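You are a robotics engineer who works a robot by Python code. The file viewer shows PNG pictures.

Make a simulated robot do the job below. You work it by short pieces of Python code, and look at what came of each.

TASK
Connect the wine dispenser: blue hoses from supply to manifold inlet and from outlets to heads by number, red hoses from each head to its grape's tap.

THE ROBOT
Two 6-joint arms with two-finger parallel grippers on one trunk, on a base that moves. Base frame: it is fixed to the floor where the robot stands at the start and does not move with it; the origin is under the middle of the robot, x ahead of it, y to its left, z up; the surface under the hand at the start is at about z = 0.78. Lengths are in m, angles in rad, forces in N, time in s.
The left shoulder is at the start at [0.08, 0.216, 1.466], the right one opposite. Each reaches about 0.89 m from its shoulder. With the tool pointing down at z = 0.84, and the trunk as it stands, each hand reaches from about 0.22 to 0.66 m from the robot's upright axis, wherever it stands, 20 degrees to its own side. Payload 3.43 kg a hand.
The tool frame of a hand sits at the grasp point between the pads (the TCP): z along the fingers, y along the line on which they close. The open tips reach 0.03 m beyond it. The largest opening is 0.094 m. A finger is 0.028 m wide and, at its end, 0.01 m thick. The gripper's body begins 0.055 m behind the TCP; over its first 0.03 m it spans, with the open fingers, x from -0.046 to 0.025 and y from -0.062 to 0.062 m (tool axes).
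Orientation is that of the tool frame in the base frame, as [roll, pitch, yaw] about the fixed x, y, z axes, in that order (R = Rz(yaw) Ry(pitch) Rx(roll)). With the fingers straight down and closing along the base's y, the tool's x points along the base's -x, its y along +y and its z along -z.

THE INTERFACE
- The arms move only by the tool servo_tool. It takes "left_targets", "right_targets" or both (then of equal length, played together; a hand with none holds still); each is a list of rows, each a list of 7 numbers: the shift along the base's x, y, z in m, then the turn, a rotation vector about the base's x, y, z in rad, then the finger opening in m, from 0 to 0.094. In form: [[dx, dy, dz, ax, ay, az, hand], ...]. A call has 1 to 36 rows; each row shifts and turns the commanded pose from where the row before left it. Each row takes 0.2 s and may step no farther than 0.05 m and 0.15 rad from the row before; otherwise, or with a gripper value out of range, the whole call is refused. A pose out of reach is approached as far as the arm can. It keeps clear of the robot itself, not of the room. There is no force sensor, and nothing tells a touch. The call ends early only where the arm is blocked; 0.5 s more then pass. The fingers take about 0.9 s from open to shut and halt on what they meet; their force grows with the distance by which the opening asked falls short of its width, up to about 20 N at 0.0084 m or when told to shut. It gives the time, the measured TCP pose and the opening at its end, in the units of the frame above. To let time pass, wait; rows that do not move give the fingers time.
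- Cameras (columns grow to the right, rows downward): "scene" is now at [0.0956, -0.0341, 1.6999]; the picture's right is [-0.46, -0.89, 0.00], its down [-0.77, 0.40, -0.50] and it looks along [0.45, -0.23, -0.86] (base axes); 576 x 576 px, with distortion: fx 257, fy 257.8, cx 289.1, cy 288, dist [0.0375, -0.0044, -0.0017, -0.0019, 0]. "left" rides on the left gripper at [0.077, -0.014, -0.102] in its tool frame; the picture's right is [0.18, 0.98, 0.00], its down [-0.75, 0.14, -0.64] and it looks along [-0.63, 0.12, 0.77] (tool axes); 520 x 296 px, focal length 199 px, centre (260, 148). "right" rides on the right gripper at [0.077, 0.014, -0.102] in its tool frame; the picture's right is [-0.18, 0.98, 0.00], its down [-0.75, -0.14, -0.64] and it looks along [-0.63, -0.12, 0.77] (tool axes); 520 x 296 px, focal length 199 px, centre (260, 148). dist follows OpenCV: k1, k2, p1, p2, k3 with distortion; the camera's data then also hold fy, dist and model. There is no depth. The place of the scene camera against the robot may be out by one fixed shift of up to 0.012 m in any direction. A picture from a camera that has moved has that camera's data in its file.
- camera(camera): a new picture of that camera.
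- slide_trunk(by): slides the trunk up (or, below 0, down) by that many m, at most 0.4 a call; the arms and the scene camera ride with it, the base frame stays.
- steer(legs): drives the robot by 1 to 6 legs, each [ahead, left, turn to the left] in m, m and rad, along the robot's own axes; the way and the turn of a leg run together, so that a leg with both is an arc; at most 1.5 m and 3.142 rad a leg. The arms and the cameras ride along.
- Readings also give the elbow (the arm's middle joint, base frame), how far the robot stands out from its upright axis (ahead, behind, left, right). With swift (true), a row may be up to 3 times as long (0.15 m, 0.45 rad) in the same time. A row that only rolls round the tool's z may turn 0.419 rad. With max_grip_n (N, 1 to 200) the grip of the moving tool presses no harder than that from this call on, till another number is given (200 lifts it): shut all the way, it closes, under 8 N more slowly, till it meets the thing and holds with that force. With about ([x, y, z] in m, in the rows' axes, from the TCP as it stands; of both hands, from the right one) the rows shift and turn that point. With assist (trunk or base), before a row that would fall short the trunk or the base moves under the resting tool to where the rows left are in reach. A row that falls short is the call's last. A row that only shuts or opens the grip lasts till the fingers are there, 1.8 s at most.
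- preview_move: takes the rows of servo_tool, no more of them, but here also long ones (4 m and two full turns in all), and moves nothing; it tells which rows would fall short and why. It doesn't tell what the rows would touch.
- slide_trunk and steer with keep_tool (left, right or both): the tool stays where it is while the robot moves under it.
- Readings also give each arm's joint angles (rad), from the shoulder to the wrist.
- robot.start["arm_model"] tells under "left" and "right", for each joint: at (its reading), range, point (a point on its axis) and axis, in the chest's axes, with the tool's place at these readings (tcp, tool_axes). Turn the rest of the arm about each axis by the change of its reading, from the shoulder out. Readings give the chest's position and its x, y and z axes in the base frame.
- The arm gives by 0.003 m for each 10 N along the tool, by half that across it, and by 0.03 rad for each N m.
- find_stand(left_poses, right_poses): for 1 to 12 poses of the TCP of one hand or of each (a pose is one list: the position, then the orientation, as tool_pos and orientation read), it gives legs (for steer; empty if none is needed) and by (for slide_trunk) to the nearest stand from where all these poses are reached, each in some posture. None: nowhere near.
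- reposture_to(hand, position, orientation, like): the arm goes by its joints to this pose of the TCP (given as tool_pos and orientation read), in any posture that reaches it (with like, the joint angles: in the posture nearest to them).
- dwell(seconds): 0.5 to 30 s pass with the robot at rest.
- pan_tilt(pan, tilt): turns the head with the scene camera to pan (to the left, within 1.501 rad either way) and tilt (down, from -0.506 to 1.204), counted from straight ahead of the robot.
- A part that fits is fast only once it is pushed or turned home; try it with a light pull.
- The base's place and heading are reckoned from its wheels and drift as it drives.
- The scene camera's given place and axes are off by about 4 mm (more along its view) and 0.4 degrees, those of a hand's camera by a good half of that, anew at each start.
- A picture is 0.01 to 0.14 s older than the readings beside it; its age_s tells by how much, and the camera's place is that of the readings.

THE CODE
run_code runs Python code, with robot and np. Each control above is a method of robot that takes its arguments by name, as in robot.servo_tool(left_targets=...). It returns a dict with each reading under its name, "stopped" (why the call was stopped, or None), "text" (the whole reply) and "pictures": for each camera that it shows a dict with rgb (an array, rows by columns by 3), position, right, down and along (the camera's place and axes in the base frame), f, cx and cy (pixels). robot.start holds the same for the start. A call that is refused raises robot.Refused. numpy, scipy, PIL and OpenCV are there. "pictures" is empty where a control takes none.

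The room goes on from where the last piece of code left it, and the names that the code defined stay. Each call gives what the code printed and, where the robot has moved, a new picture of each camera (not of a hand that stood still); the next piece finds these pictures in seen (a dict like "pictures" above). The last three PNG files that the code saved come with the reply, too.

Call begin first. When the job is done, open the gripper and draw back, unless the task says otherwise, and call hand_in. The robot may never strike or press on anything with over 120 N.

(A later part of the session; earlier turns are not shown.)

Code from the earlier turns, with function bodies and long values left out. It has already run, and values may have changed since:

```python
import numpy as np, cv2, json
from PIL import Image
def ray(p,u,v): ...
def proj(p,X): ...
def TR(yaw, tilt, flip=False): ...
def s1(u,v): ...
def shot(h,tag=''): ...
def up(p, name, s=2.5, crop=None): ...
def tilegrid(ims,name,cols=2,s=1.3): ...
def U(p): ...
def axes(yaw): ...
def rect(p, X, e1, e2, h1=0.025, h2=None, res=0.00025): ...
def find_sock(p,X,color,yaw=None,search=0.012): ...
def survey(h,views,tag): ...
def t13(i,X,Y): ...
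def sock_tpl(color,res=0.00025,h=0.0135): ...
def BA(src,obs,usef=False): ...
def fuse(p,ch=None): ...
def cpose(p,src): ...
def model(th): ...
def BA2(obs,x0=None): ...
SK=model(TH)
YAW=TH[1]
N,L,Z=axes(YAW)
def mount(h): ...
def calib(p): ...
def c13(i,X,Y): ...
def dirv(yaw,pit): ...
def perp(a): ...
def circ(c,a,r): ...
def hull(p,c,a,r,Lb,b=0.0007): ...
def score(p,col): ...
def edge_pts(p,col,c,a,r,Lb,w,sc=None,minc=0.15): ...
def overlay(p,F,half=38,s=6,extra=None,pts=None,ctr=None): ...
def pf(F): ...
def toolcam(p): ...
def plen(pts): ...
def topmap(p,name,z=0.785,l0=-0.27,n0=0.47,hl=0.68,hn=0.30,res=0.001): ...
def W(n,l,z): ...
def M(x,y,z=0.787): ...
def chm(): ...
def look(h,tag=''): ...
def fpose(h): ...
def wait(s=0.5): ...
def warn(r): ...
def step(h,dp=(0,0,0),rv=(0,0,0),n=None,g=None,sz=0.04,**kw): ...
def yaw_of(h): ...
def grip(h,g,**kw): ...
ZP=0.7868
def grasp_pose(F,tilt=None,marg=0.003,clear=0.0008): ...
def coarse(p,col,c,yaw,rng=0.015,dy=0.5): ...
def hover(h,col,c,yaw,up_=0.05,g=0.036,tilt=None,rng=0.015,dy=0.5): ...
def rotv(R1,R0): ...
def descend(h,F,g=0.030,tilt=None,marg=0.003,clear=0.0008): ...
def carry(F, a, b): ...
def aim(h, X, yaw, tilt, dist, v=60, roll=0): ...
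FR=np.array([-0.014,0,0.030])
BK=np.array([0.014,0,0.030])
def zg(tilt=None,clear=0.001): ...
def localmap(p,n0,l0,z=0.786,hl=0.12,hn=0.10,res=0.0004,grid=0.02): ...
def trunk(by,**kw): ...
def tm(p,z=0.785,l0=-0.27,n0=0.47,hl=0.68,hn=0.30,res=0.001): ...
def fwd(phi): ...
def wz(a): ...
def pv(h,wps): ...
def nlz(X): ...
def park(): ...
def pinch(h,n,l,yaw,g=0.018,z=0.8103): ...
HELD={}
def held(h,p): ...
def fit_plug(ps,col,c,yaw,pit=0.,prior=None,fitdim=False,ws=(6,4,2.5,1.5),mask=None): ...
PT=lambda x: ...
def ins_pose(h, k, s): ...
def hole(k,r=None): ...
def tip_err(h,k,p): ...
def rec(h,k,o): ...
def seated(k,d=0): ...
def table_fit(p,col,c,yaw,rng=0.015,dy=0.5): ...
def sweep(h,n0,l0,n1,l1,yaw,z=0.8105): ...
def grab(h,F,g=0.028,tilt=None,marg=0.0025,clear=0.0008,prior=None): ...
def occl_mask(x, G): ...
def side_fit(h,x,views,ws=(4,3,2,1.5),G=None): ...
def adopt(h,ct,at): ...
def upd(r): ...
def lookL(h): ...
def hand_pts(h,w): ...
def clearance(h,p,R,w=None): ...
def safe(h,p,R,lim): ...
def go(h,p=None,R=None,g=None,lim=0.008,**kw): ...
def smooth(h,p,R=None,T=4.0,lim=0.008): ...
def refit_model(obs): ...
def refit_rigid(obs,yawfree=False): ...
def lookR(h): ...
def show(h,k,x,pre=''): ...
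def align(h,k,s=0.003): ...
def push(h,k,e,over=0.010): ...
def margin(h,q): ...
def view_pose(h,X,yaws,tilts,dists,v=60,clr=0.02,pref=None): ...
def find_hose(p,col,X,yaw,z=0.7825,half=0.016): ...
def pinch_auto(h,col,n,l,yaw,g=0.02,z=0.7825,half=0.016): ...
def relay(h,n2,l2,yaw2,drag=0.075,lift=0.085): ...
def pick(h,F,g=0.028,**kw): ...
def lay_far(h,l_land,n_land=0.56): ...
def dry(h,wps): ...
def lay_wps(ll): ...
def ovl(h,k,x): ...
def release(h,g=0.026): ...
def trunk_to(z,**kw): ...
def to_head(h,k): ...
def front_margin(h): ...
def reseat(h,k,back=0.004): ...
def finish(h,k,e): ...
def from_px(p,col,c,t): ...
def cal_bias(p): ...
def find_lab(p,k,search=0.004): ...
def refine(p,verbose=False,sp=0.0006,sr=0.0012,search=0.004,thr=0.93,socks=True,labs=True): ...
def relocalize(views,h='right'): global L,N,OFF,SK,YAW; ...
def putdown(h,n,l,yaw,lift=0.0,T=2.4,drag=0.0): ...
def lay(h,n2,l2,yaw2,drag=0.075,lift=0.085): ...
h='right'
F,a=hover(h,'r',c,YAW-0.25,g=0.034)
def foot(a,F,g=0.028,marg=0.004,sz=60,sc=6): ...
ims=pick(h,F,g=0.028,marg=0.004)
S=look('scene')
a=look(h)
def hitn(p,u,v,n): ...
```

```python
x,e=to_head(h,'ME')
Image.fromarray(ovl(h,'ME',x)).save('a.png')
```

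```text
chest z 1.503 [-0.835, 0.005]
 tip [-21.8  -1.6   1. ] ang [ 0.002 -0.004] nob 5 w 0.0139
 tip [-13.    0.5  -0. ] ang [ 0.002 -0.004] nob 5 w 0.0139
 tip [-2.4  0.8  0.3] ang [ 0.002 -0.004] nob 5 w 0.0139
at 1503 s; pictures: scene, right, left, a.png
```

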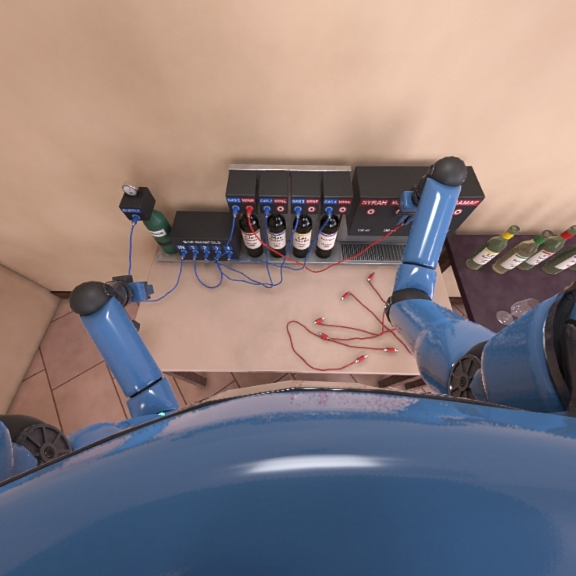

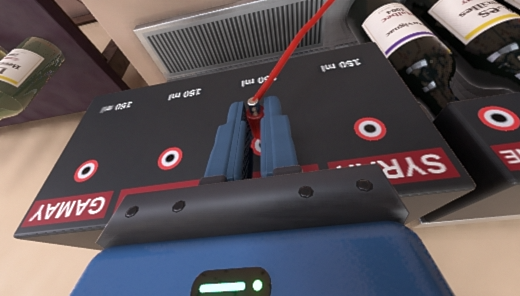

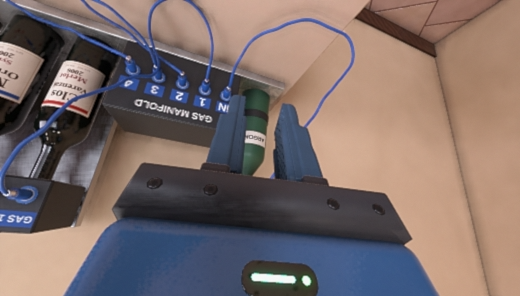

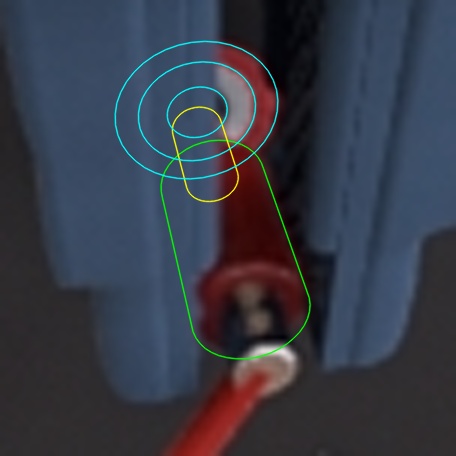

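```python
ok,ims=finish(h,'ME',e); Image.fromarray(np.hstack(ims)).save('a.png'); print(ok)
```

```text
cmd 3.0 lean -0.2 tip [ 3.4  0.4 -0.5] ang [ 0.001 -0.004] nob 4 w 0.0139
cmd 7.5 lean -1.0 tip [ 5.9 -0.  -0.3] ang [-0.005 -0.   ] nob 4 w 0.0139
cmd 16.0 lean -1.6 tip [11.1 -0.1 -0.3] ang [-0.003 -0.013] nob 5 w 0.0139
cmd 25.0 lean -4.7 tip [15.6 -0.2 -0.3] ang [-0.002 -0.014] nob 5 w 0.0139
cmd 11.6 lean 1.9 tip [15.7 -0.1  0. ] ang [-0.001  0.011] nob 5 w 0.0139
cmd 21.6 lean -3.6 tip [15.6 -0.2 -0.1] ang [-0.002 -0.007] nob 5 w 0.0139
cmd 16.1 lean 0.8 tip [15.6 -0.1  0. ] ang [-0.003  0.005] nob 5 w 0.0139
OK front margin 4.1
True
at 1518 s; pictures: scene, right, a.png
```

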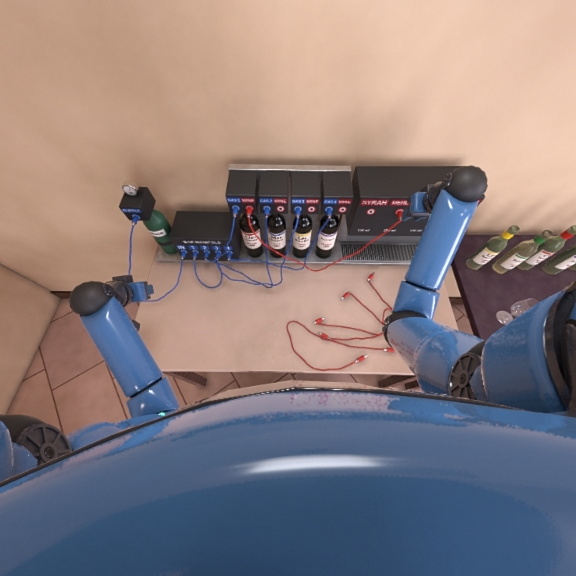

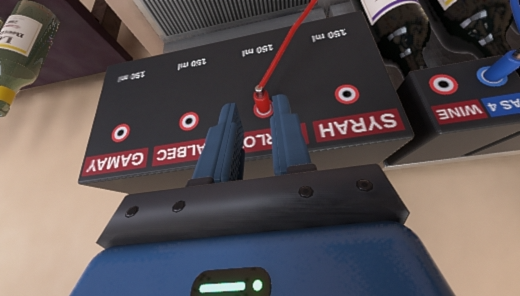

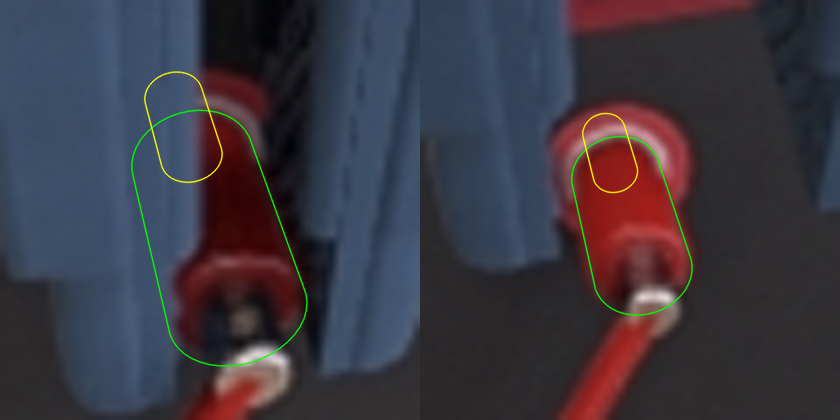

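```python
smooth(h,W(0.52,-0.64,1.10),TR(YAW,0.55),T=2.0)
smooth(h,W(0.46,-0.58,0.93),TR(YAW,0.25),T=2.0); wait(0.5); a=look(h)
smooth(h,W(0.45,-0.82,1.0),TR(YAW-0.3,0.45),T=2.0); wait(0.5)
S=look('scene'); Image.fromarray(tm(S)).save('b.png'); Image.fromarray(a['rgb'][::-1,::-1]).resize((1560,888),Image.LANCZOS).save('a.png')
```

```text
at 1528 s; pictures: scene, right, b.png, a.png
```

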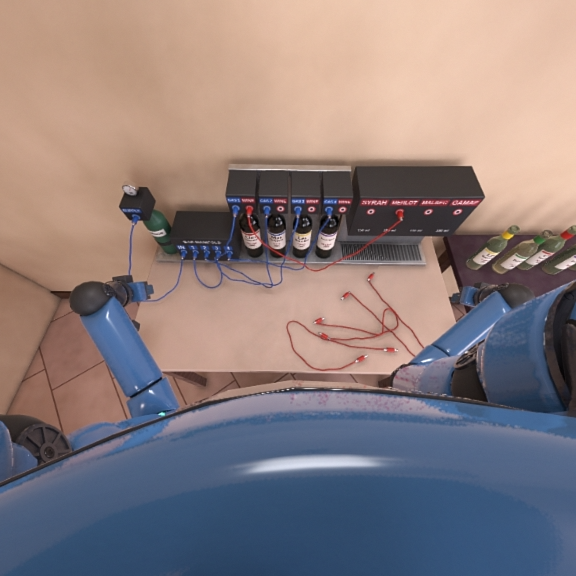

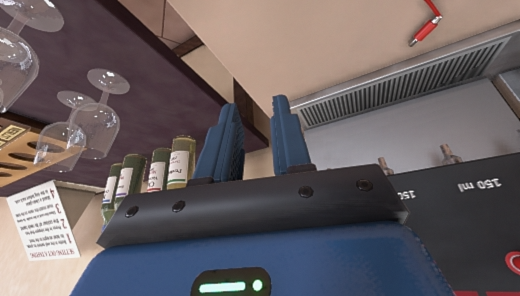

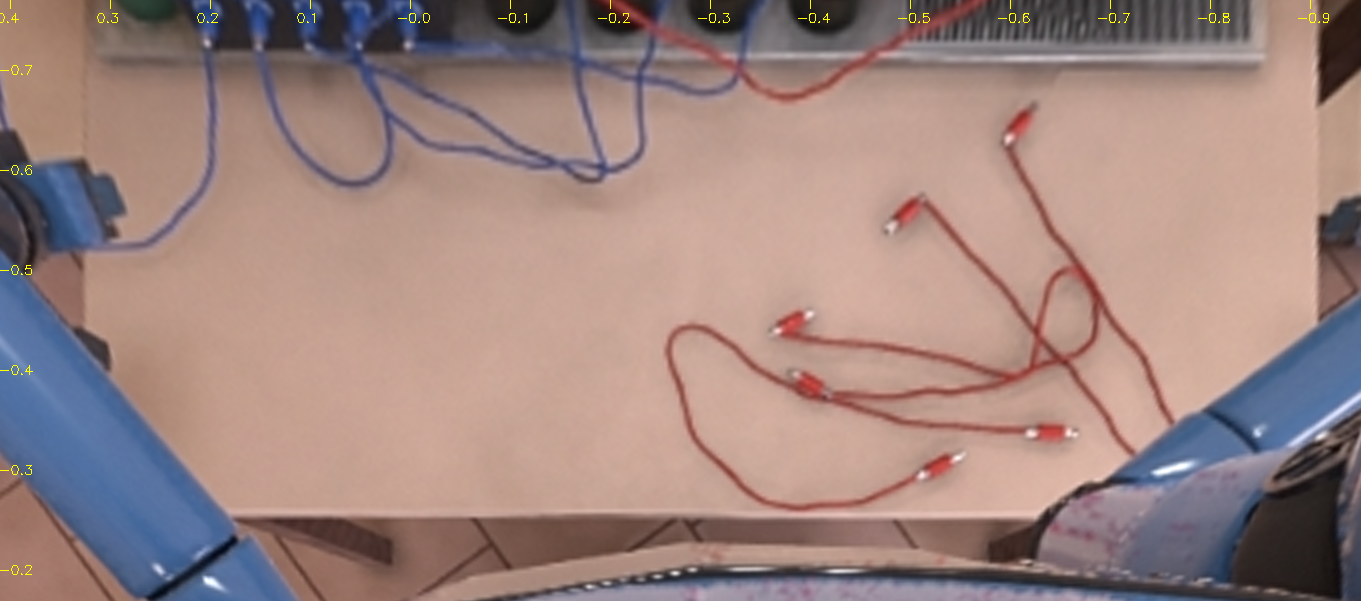

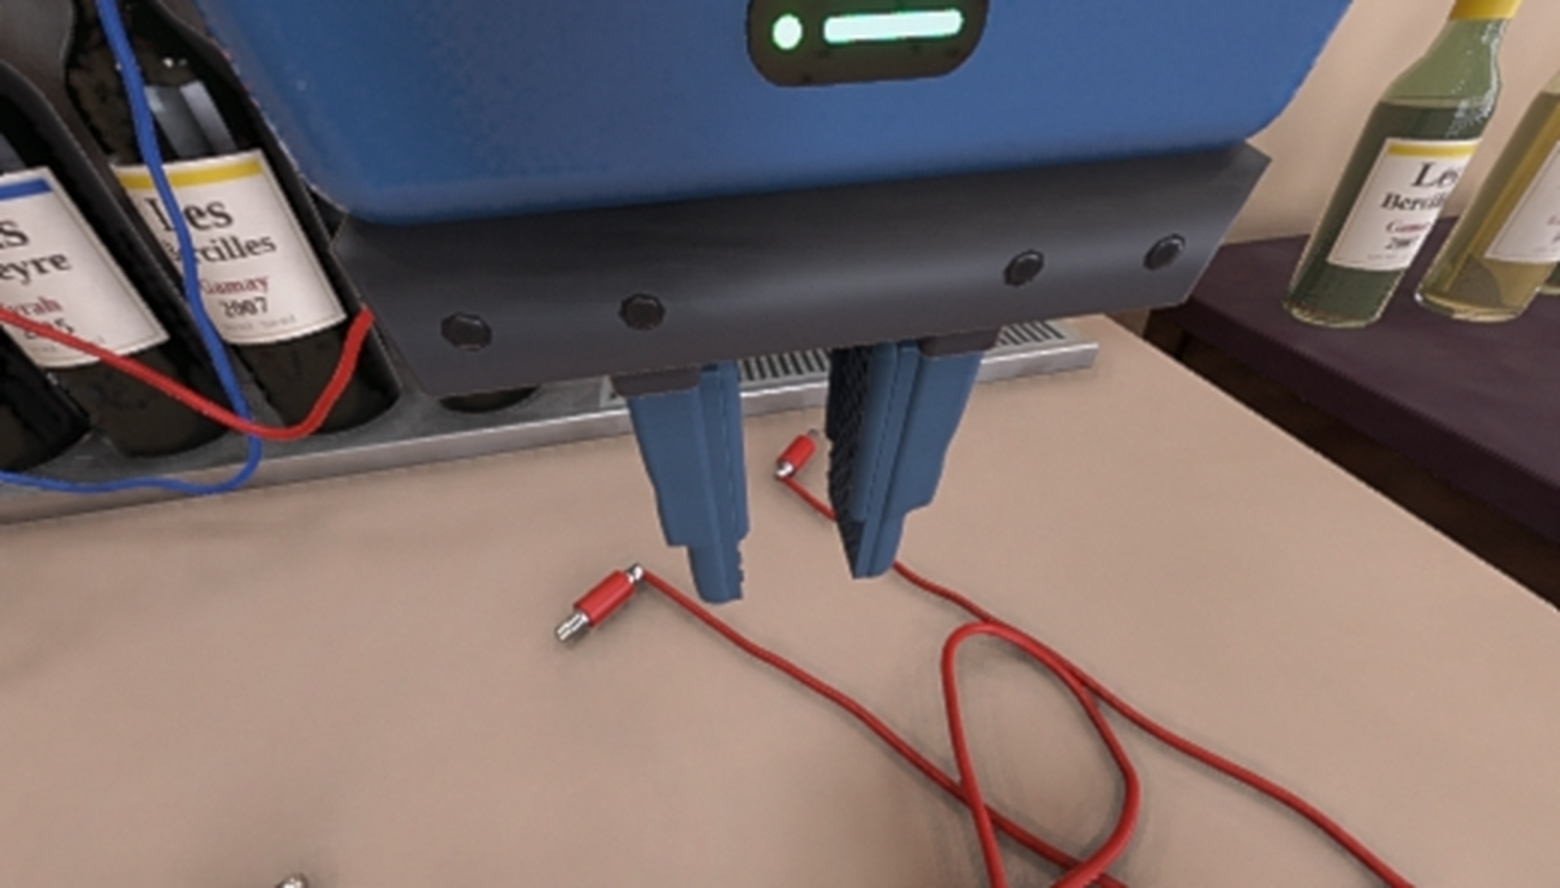

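```python
trunk_to(1.47,keep_tool='both')
yw=YAW+1.45; hd=dirv(YAW+1.25,0); P2=W(0.48,-0.29,0.8125)
dry(h,[(W(0.45,-0.55,0.93),TR(YAW+0.5,0.2)),(W(0.428,-0.43,0.865),TR(yw,0)),(W(0.428,-0.43,0.81),TR(yw,0)),(W(0.428,-0.43,0.895),TR(yw,0)),(P2+hd*0.06+Z*0.085,TR(YAW+1.25,0)),(P2,TR(YAW+1.25,0))])
smooth(h,W(0.45,-0.55,0.93),TR(YAW+0.5,0.2),T=2.0)
go(h,W(0.428,-0.41,0.875),TR(yw,0),g=0.034); wait(0.5); a=look(h); Image.fromarray(a['rgb']).resize((1560,888),Image.LANCZOS).save('a.png')
print(find_hose(a,'r',W(0.428,-0.43,0),yw,0.7825,0.016))
```

```text
chest z 1.4716 [-0.802, 0.038]
hose [ 0.4308 -0.4303  0.7825] yaw 1.33 score 0.85 dev 0.0
(array([ 0.3554, -0.4944,  0.7825]), np.float64(1.3275664308374189), np.float64(0.8492446541786194))
at 1536 s; pictures: scene, right, a.png
```

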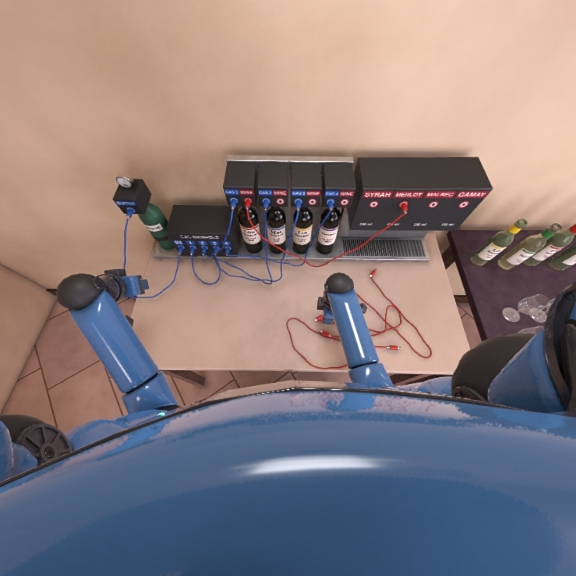

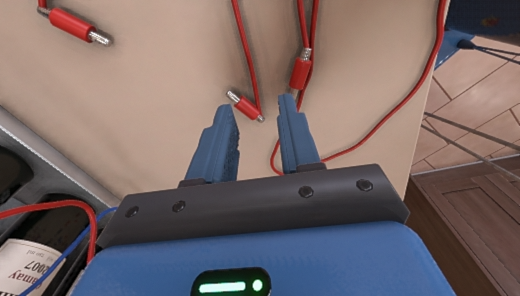

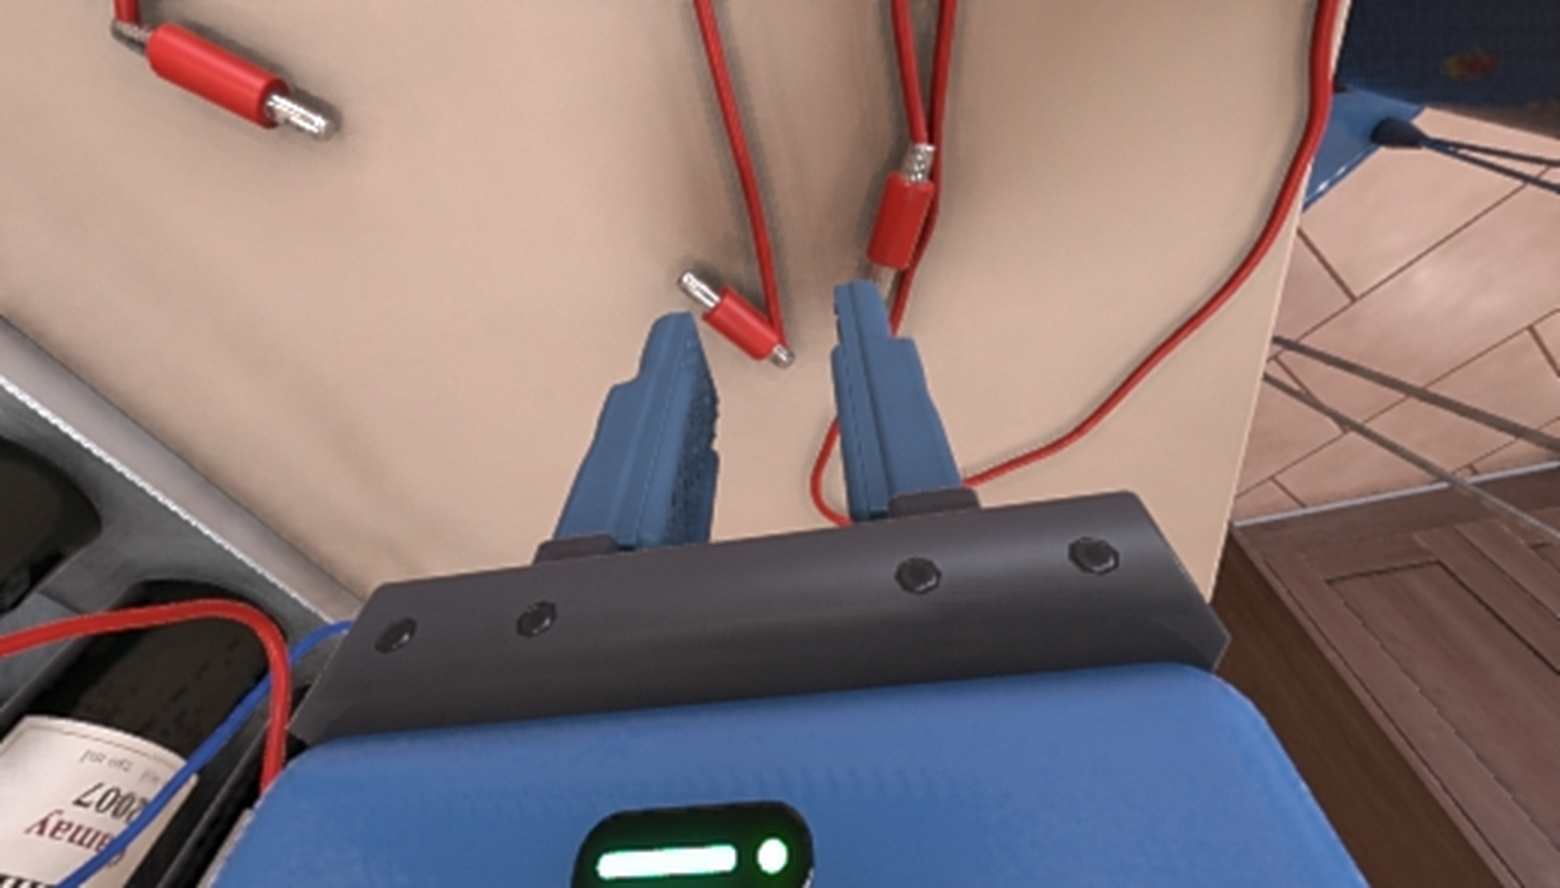

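```python
w=pinch(h,0.4308,-0.4303,1.33,0.018); assert 0.003<w<0.006
relay(h,0.495,-0.32,YAW+1.3,drag=0.075,lift=0.095)
a=look(h); S=look('scene'); Image.fromarray(tm(S)).save('b.png'); Image.fromarray(a['rgb']).resize((1040,592)).save('a.png')
```

```text
w 0.0041
at 1555 s; pictures: scene, right, b.png, a.png
```

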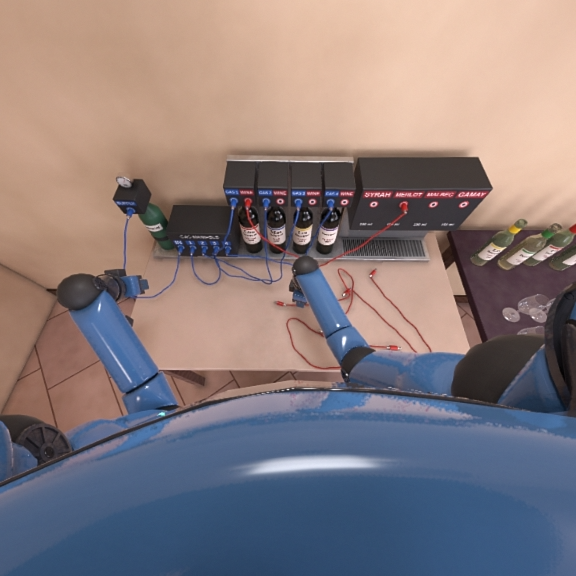

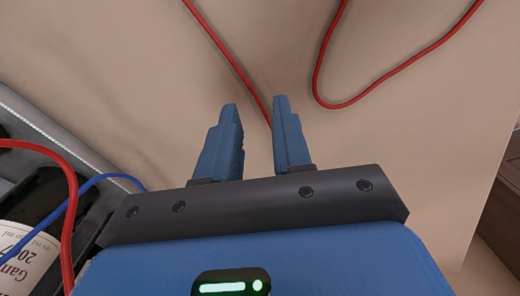

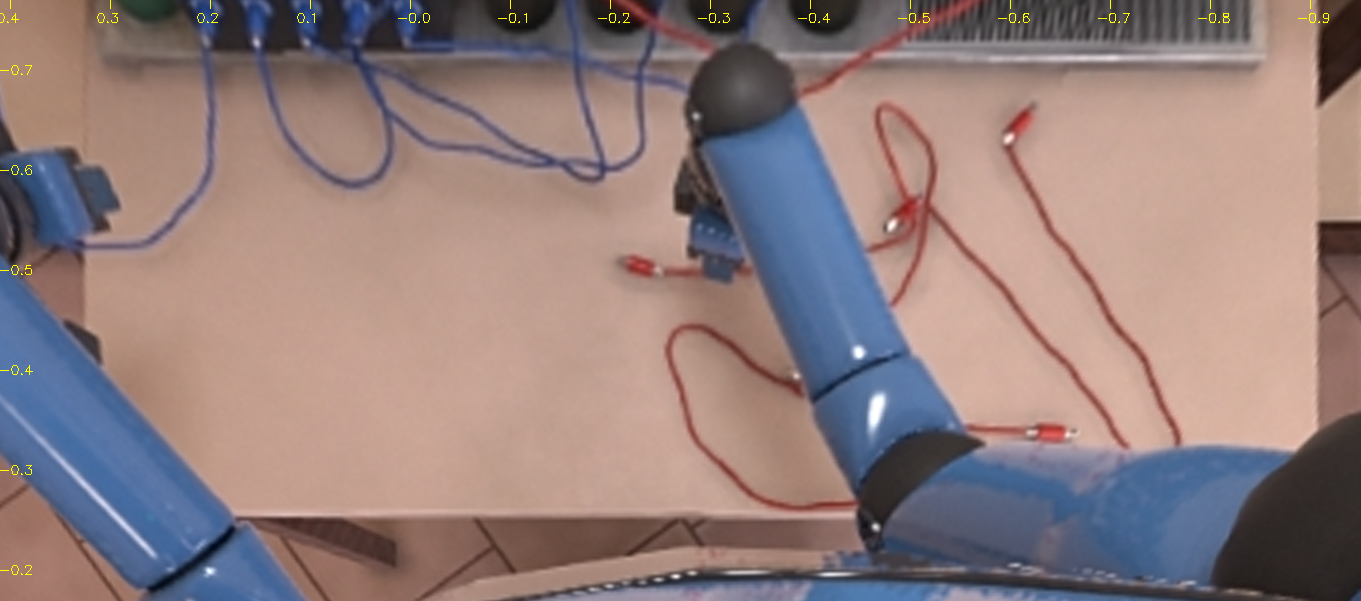

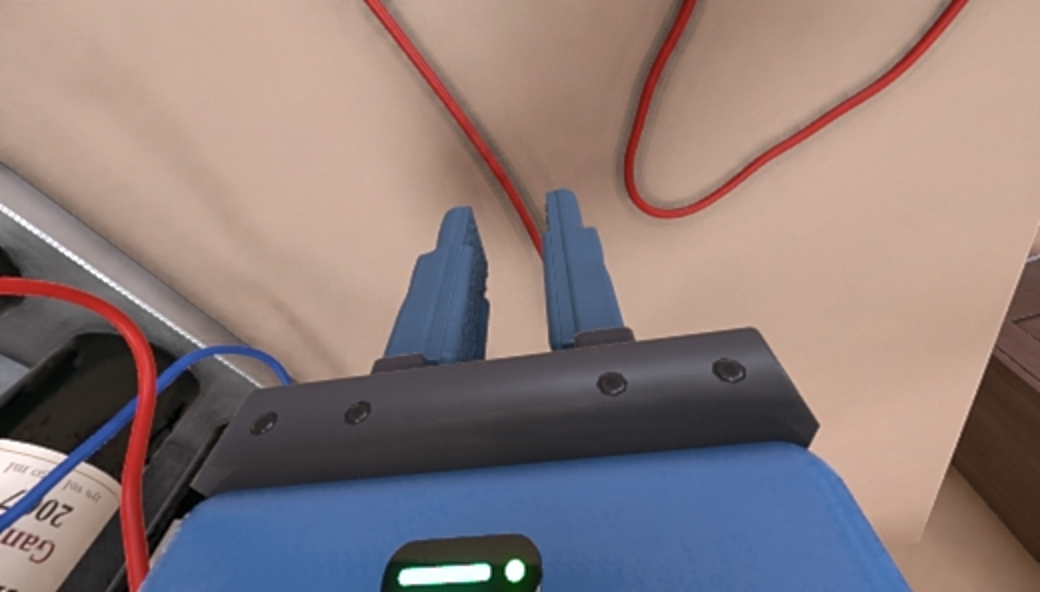

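```python
c=W(0.503,-0.228,ZP)
F,a=hover(h,'r',c,YAW+1.3,g=0.034); Image.fromarray(foot(a,F)).save('b.png')
assert F['med']<0.33 and F['n']>55
ims=pick(h,F,g=0.028,marg=0.004)
Image.fromarray(np.hstack(ims)).save('a.png'); print(HELD[h]['ct'],HELD[h]['at'],front_margin(h))
```

```text
c [ 0.4587 -0.3154  0.7868] yaw 1.121 pit -0.002 r 0.0073 L 0.0278 n 77 med 0.27
c [ 0.4588 -0.3158  0.7868] yaw 1.118 pit -0.002 r 0.0073 L 0.0278 n 73 med 0.25
c [ 0.4591 -0.315   0.7868] yaw 1.122 pit -0.002 r 0.0073 L 0.0278 n 75 med 0.31
err [-0.0003  0.0005  0.0035]
err [-0.0011 -0.0019 -0.001 ]
c [ 0.4581 -0.316   0.7868] yaw 1.122 pit -0.003 r 0.0073 L 0.0278 n 76 med 0.32
w 0.0139 ct [-0.0051  0.      0.0281] at [-0.9565  0.0028  0.2919]
w 0.0139
[-0.0043 -0.0004  0.0266] [-0.9565  0.      0.2919] 0.003673746975704274
at 1565 s; pictures: scene, right, b.png, a.png
```

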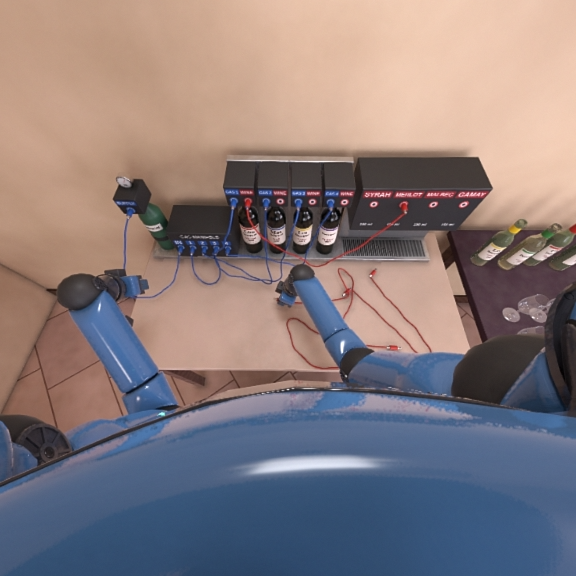

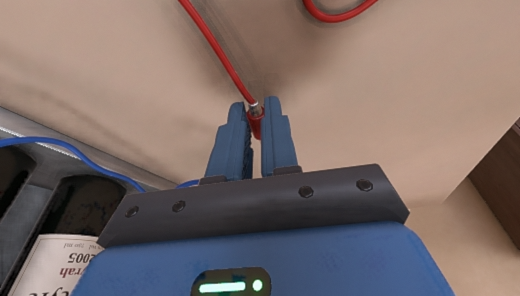

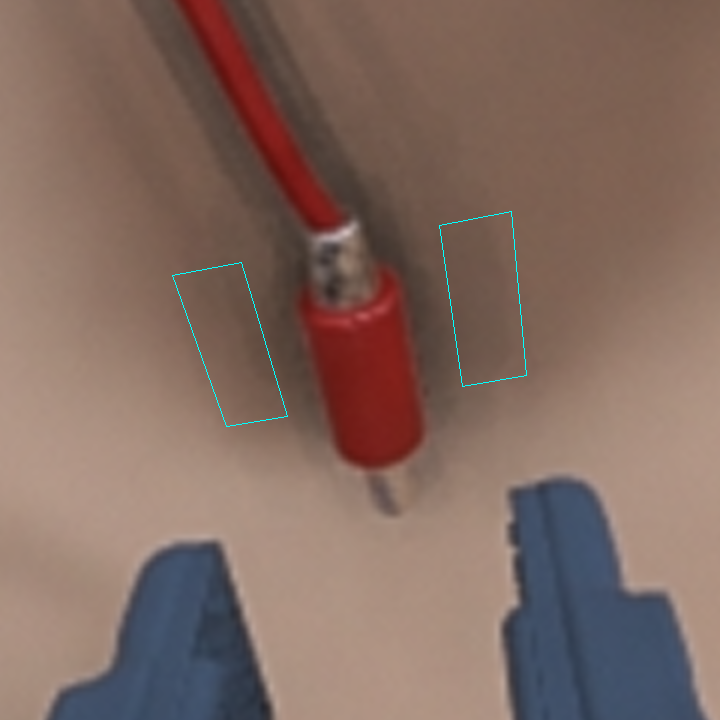

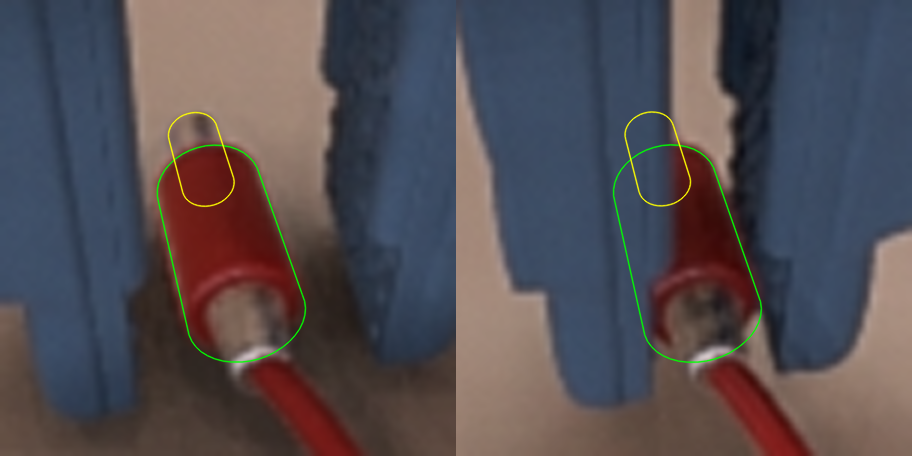

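```python
smooth(h,W(0.51,-0.27,0.97),TR(YAW+0.5,0.4),T=2.6,lim=0); wait(0.5)
smooth(h,W(0.55,-0.24,1.02),TR(YAW,0.4),T=2.0,lim=0); wait(0.5)
S=look('scene'); Image.fromarray(tm(S)).save('b.png')
```

```text
at 1572 s; pictures: scene, right, b.png
```

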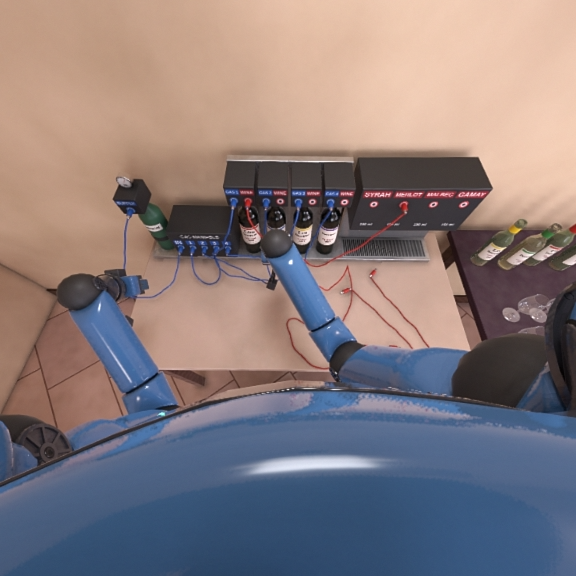

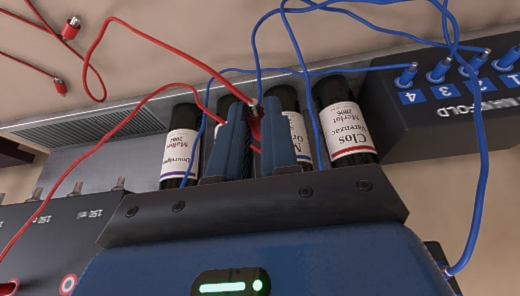

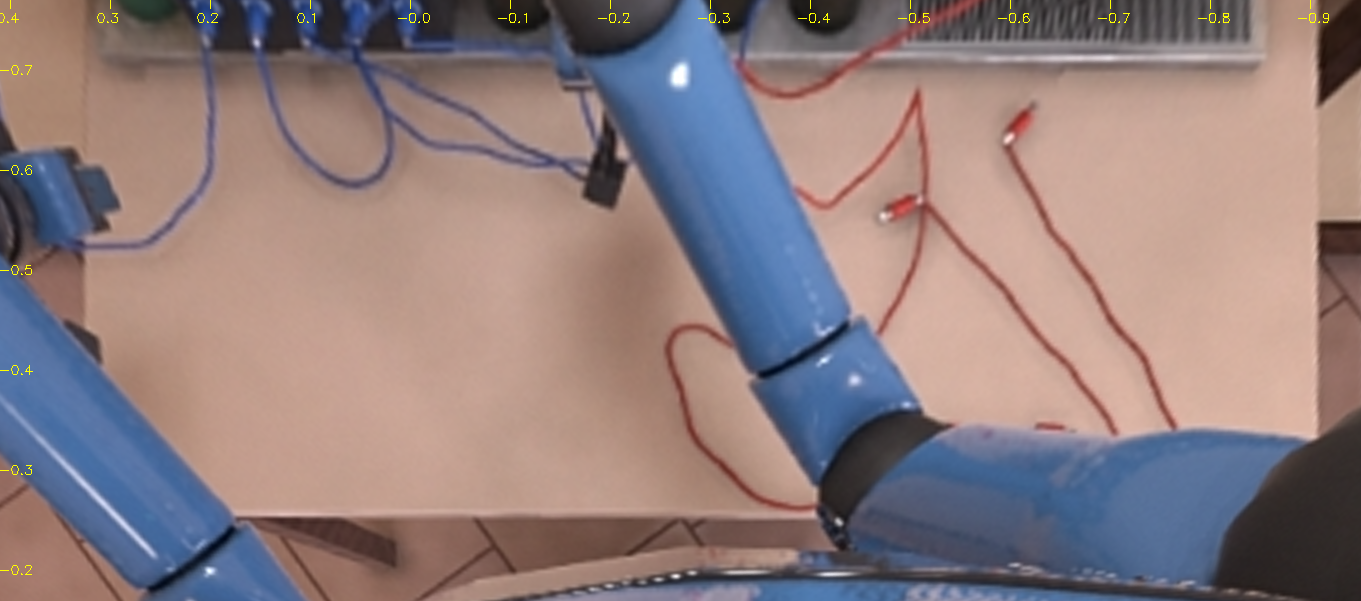

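```python
x,e=to_head(h,'W2')
Image.fromarray(ovl(h,'W2',x)).save('a.png')
```

```text
chest z 1.5006 [-0.834, 0.006]
 tip [-21.5  -0.4  -0.8] ang [-0.001  0.   ] nob 4 w 0.0139
 tip [-13.1   0.4  -0.5] ang [-0.001  0.   ] nob 4 w 0.0139
 tip [-3.5 -0.1  0.8] ang [-0.001 -0.   ] nob 6 w 0.0139
at 1585 s; pictures: scene, right, left, a.png
```

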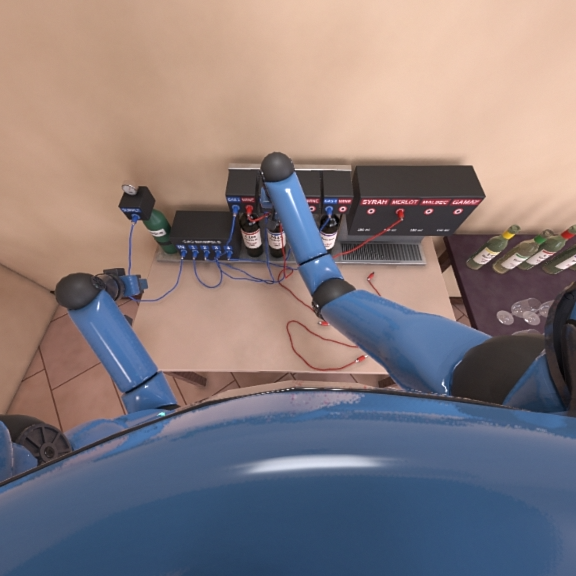

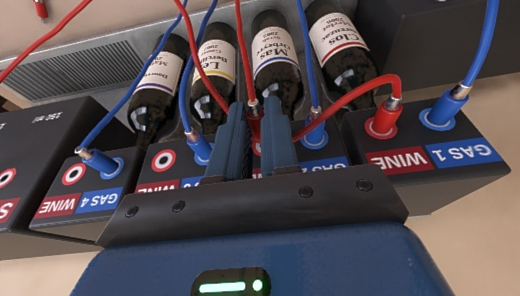

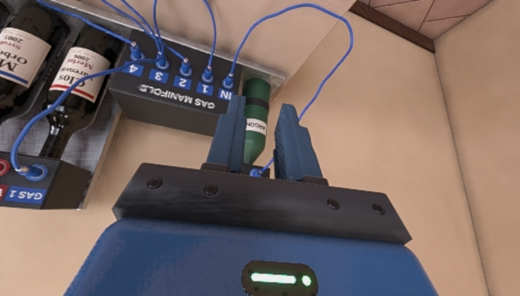

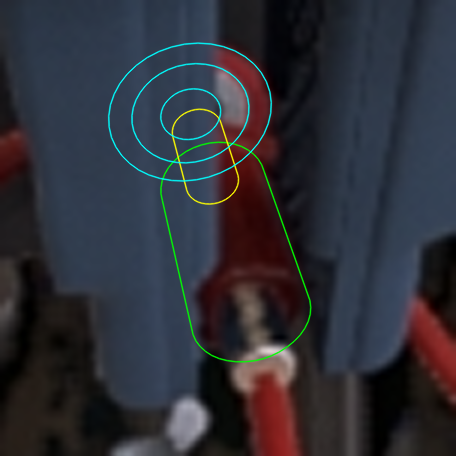

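```python
p,R=fpose(h); print(nlz(p))
smooth(h,p-N*0.05,T=1.2); wait(0.5); a1=look(h)
smooth(h,W(0.58,-0.24,0.99),TR(YAW,0.2),T=2.4); wait(0.5); a2=look(h)
smooth(h,W(0.50,-0.24,0.95),TR(YAW,0.15),T=2.0); wait(0.5); a3=look(h)
Image.fromarray(np.vstack([cv2.resize(q['rgb'],(1040,592)) for q in (a1,a2,a3)])).save('a.png')
```

```text
[ 0.6619 -0.2395  1.1381]
at 1595 s; pictures: scene, right, a.png
```

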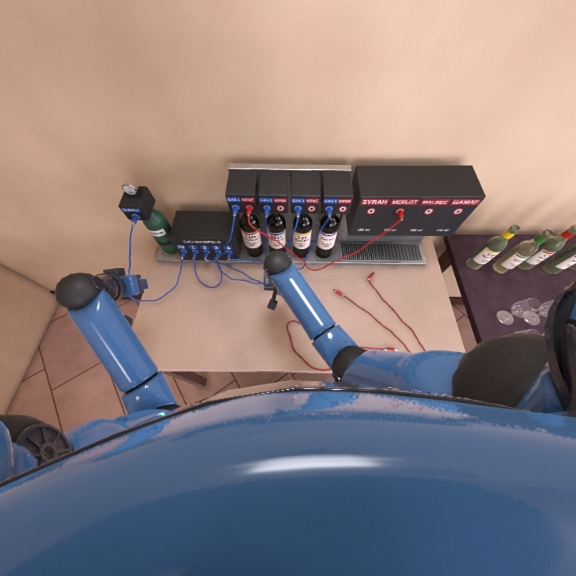

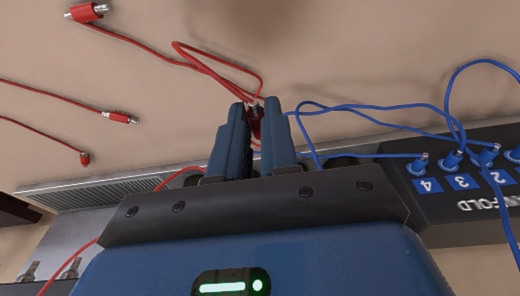

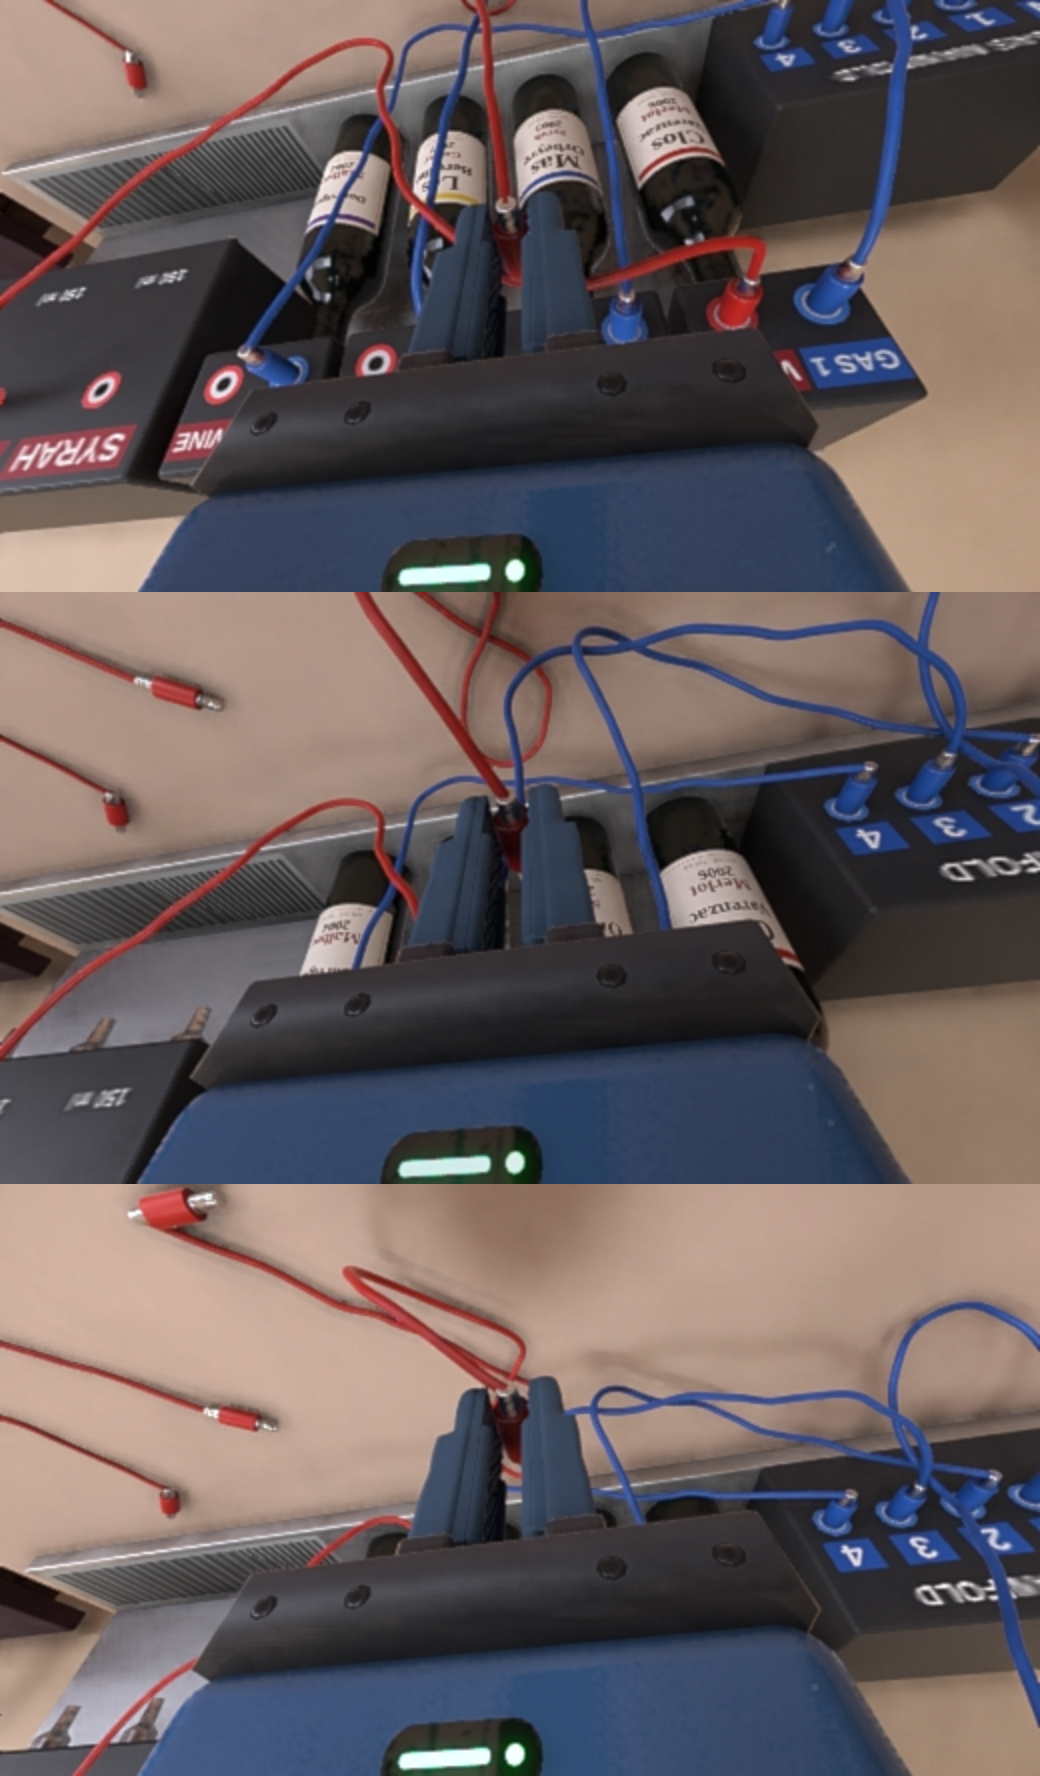

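```python
def to_head2(h,k,n0=0.50):
    l=SK[k]@L; p,R=ins_pose(h,k,0.045)
    smooth(h,W(n0,l,1.02),TR(YAW,0.45),2.2,lim=0); trunk_to(1.504,keep_tool=h)
    wp=[(W(n0+0.02,l,1.155),TR(YAW,0.6)),(p+Z*0.006,R)]; dry(h,wp)
    for q,Rq in wp: smooth(h,q,Rq,2.2)
    return align(h,k)
x,e=to_head2(h,'W2')
Image.fromarray(ovl(h,'W2',x)).save('a.png')
```

```text
tip [-21.1  -1.8   0.3] ang [ 0.002 -0.004] nob 4 w 0.0139
 tip [-12.    0.6   0.2] ang [0.002 0.004] nob 5 w 0.0139
 tip [-3.9 -0.6 -0.7] ang [0.001 0.004] nob 6 w 0.0139
at 1609 s; pictures: scene, right, a.png
```

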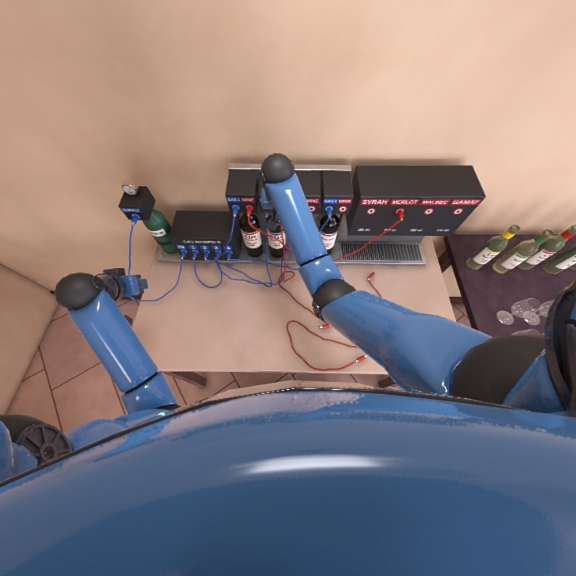

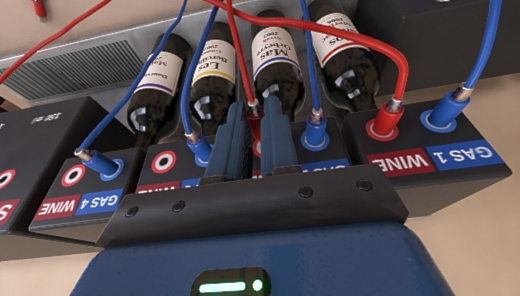

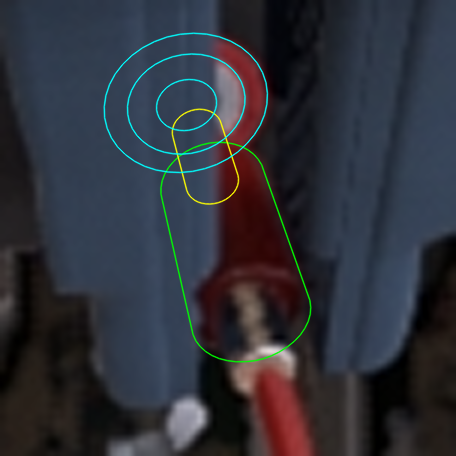

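```python
ok,ims=finish(h,'W2',e); Image.fromarray(np.hstack(ims)).save('a.png'); print(ok)
```

```text
cmd 3.0 lean 0.5 tip [ 3.  -0.2  0.9] ang [-0.001  0.005] nob 6 w 0.0139
cmd 7.5 lean 0.1 tip [ 6.7 -0.1  0.9] ang [-0.005  0.005] nob 7 w 0.0139
cmd 16.0 lean -3.1 tip [ 9.8 -0.2  0.9] ang [-0.004 -0.005] nob 8 w 0.0139
cmd 25.0 lean -4.3 tip [14.4 -0.1  0.8] ang [-0.003 -0.011] nob 8 w 0.0139
cmd 10.4 lean 2.8 tip [14.2 -0.2  0.9] ang [-0.004  0.014] nob 8 w 0.0139
cmd 20.4 lean -3.0 tip [14.3 -0.2  0.8] ang [-0.004 -0.005] nob 8 w 0.0139
cmd 14.9 lean -0.7 tip [14.3 -0.2  0.9] ang [-0.004  0.003] nob 8 w 0.0139
OK front margin 3.7
True
at 1623 s; pictures: scene, right, a.png
```

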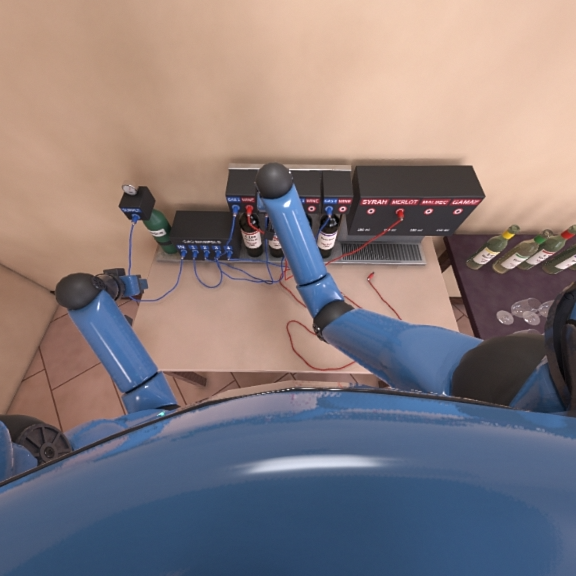

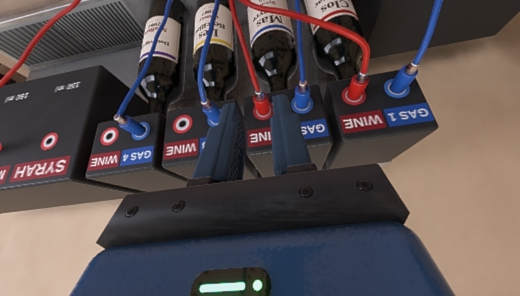

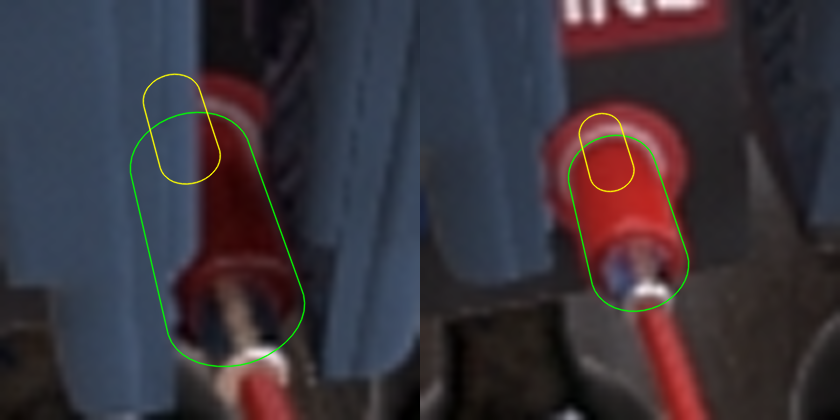

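```python
smooth(h,W(0.50,-0.32,1.12),TR(YAW,0.6),T=2.0)
smooth(h,W(0.44,-0.43,0.92),TR(YAW,0.2),T=2.0); wait(0.5); a=look(h)
smooth(h,W(0.47,-0.78,1.0),TR(YAW-0.3,0.45),T=2.4); wait(0.5)
S=look('scene'); Image.fromarray(tm(S)).save('b.png'); Image.fromarray(a['rgb'][::-1,::-1]).resize((1560,888),Image.LANCZOS).save('a.png')
```

```text
at 1633 s; pictures: scene, right, b.png, a.png
```

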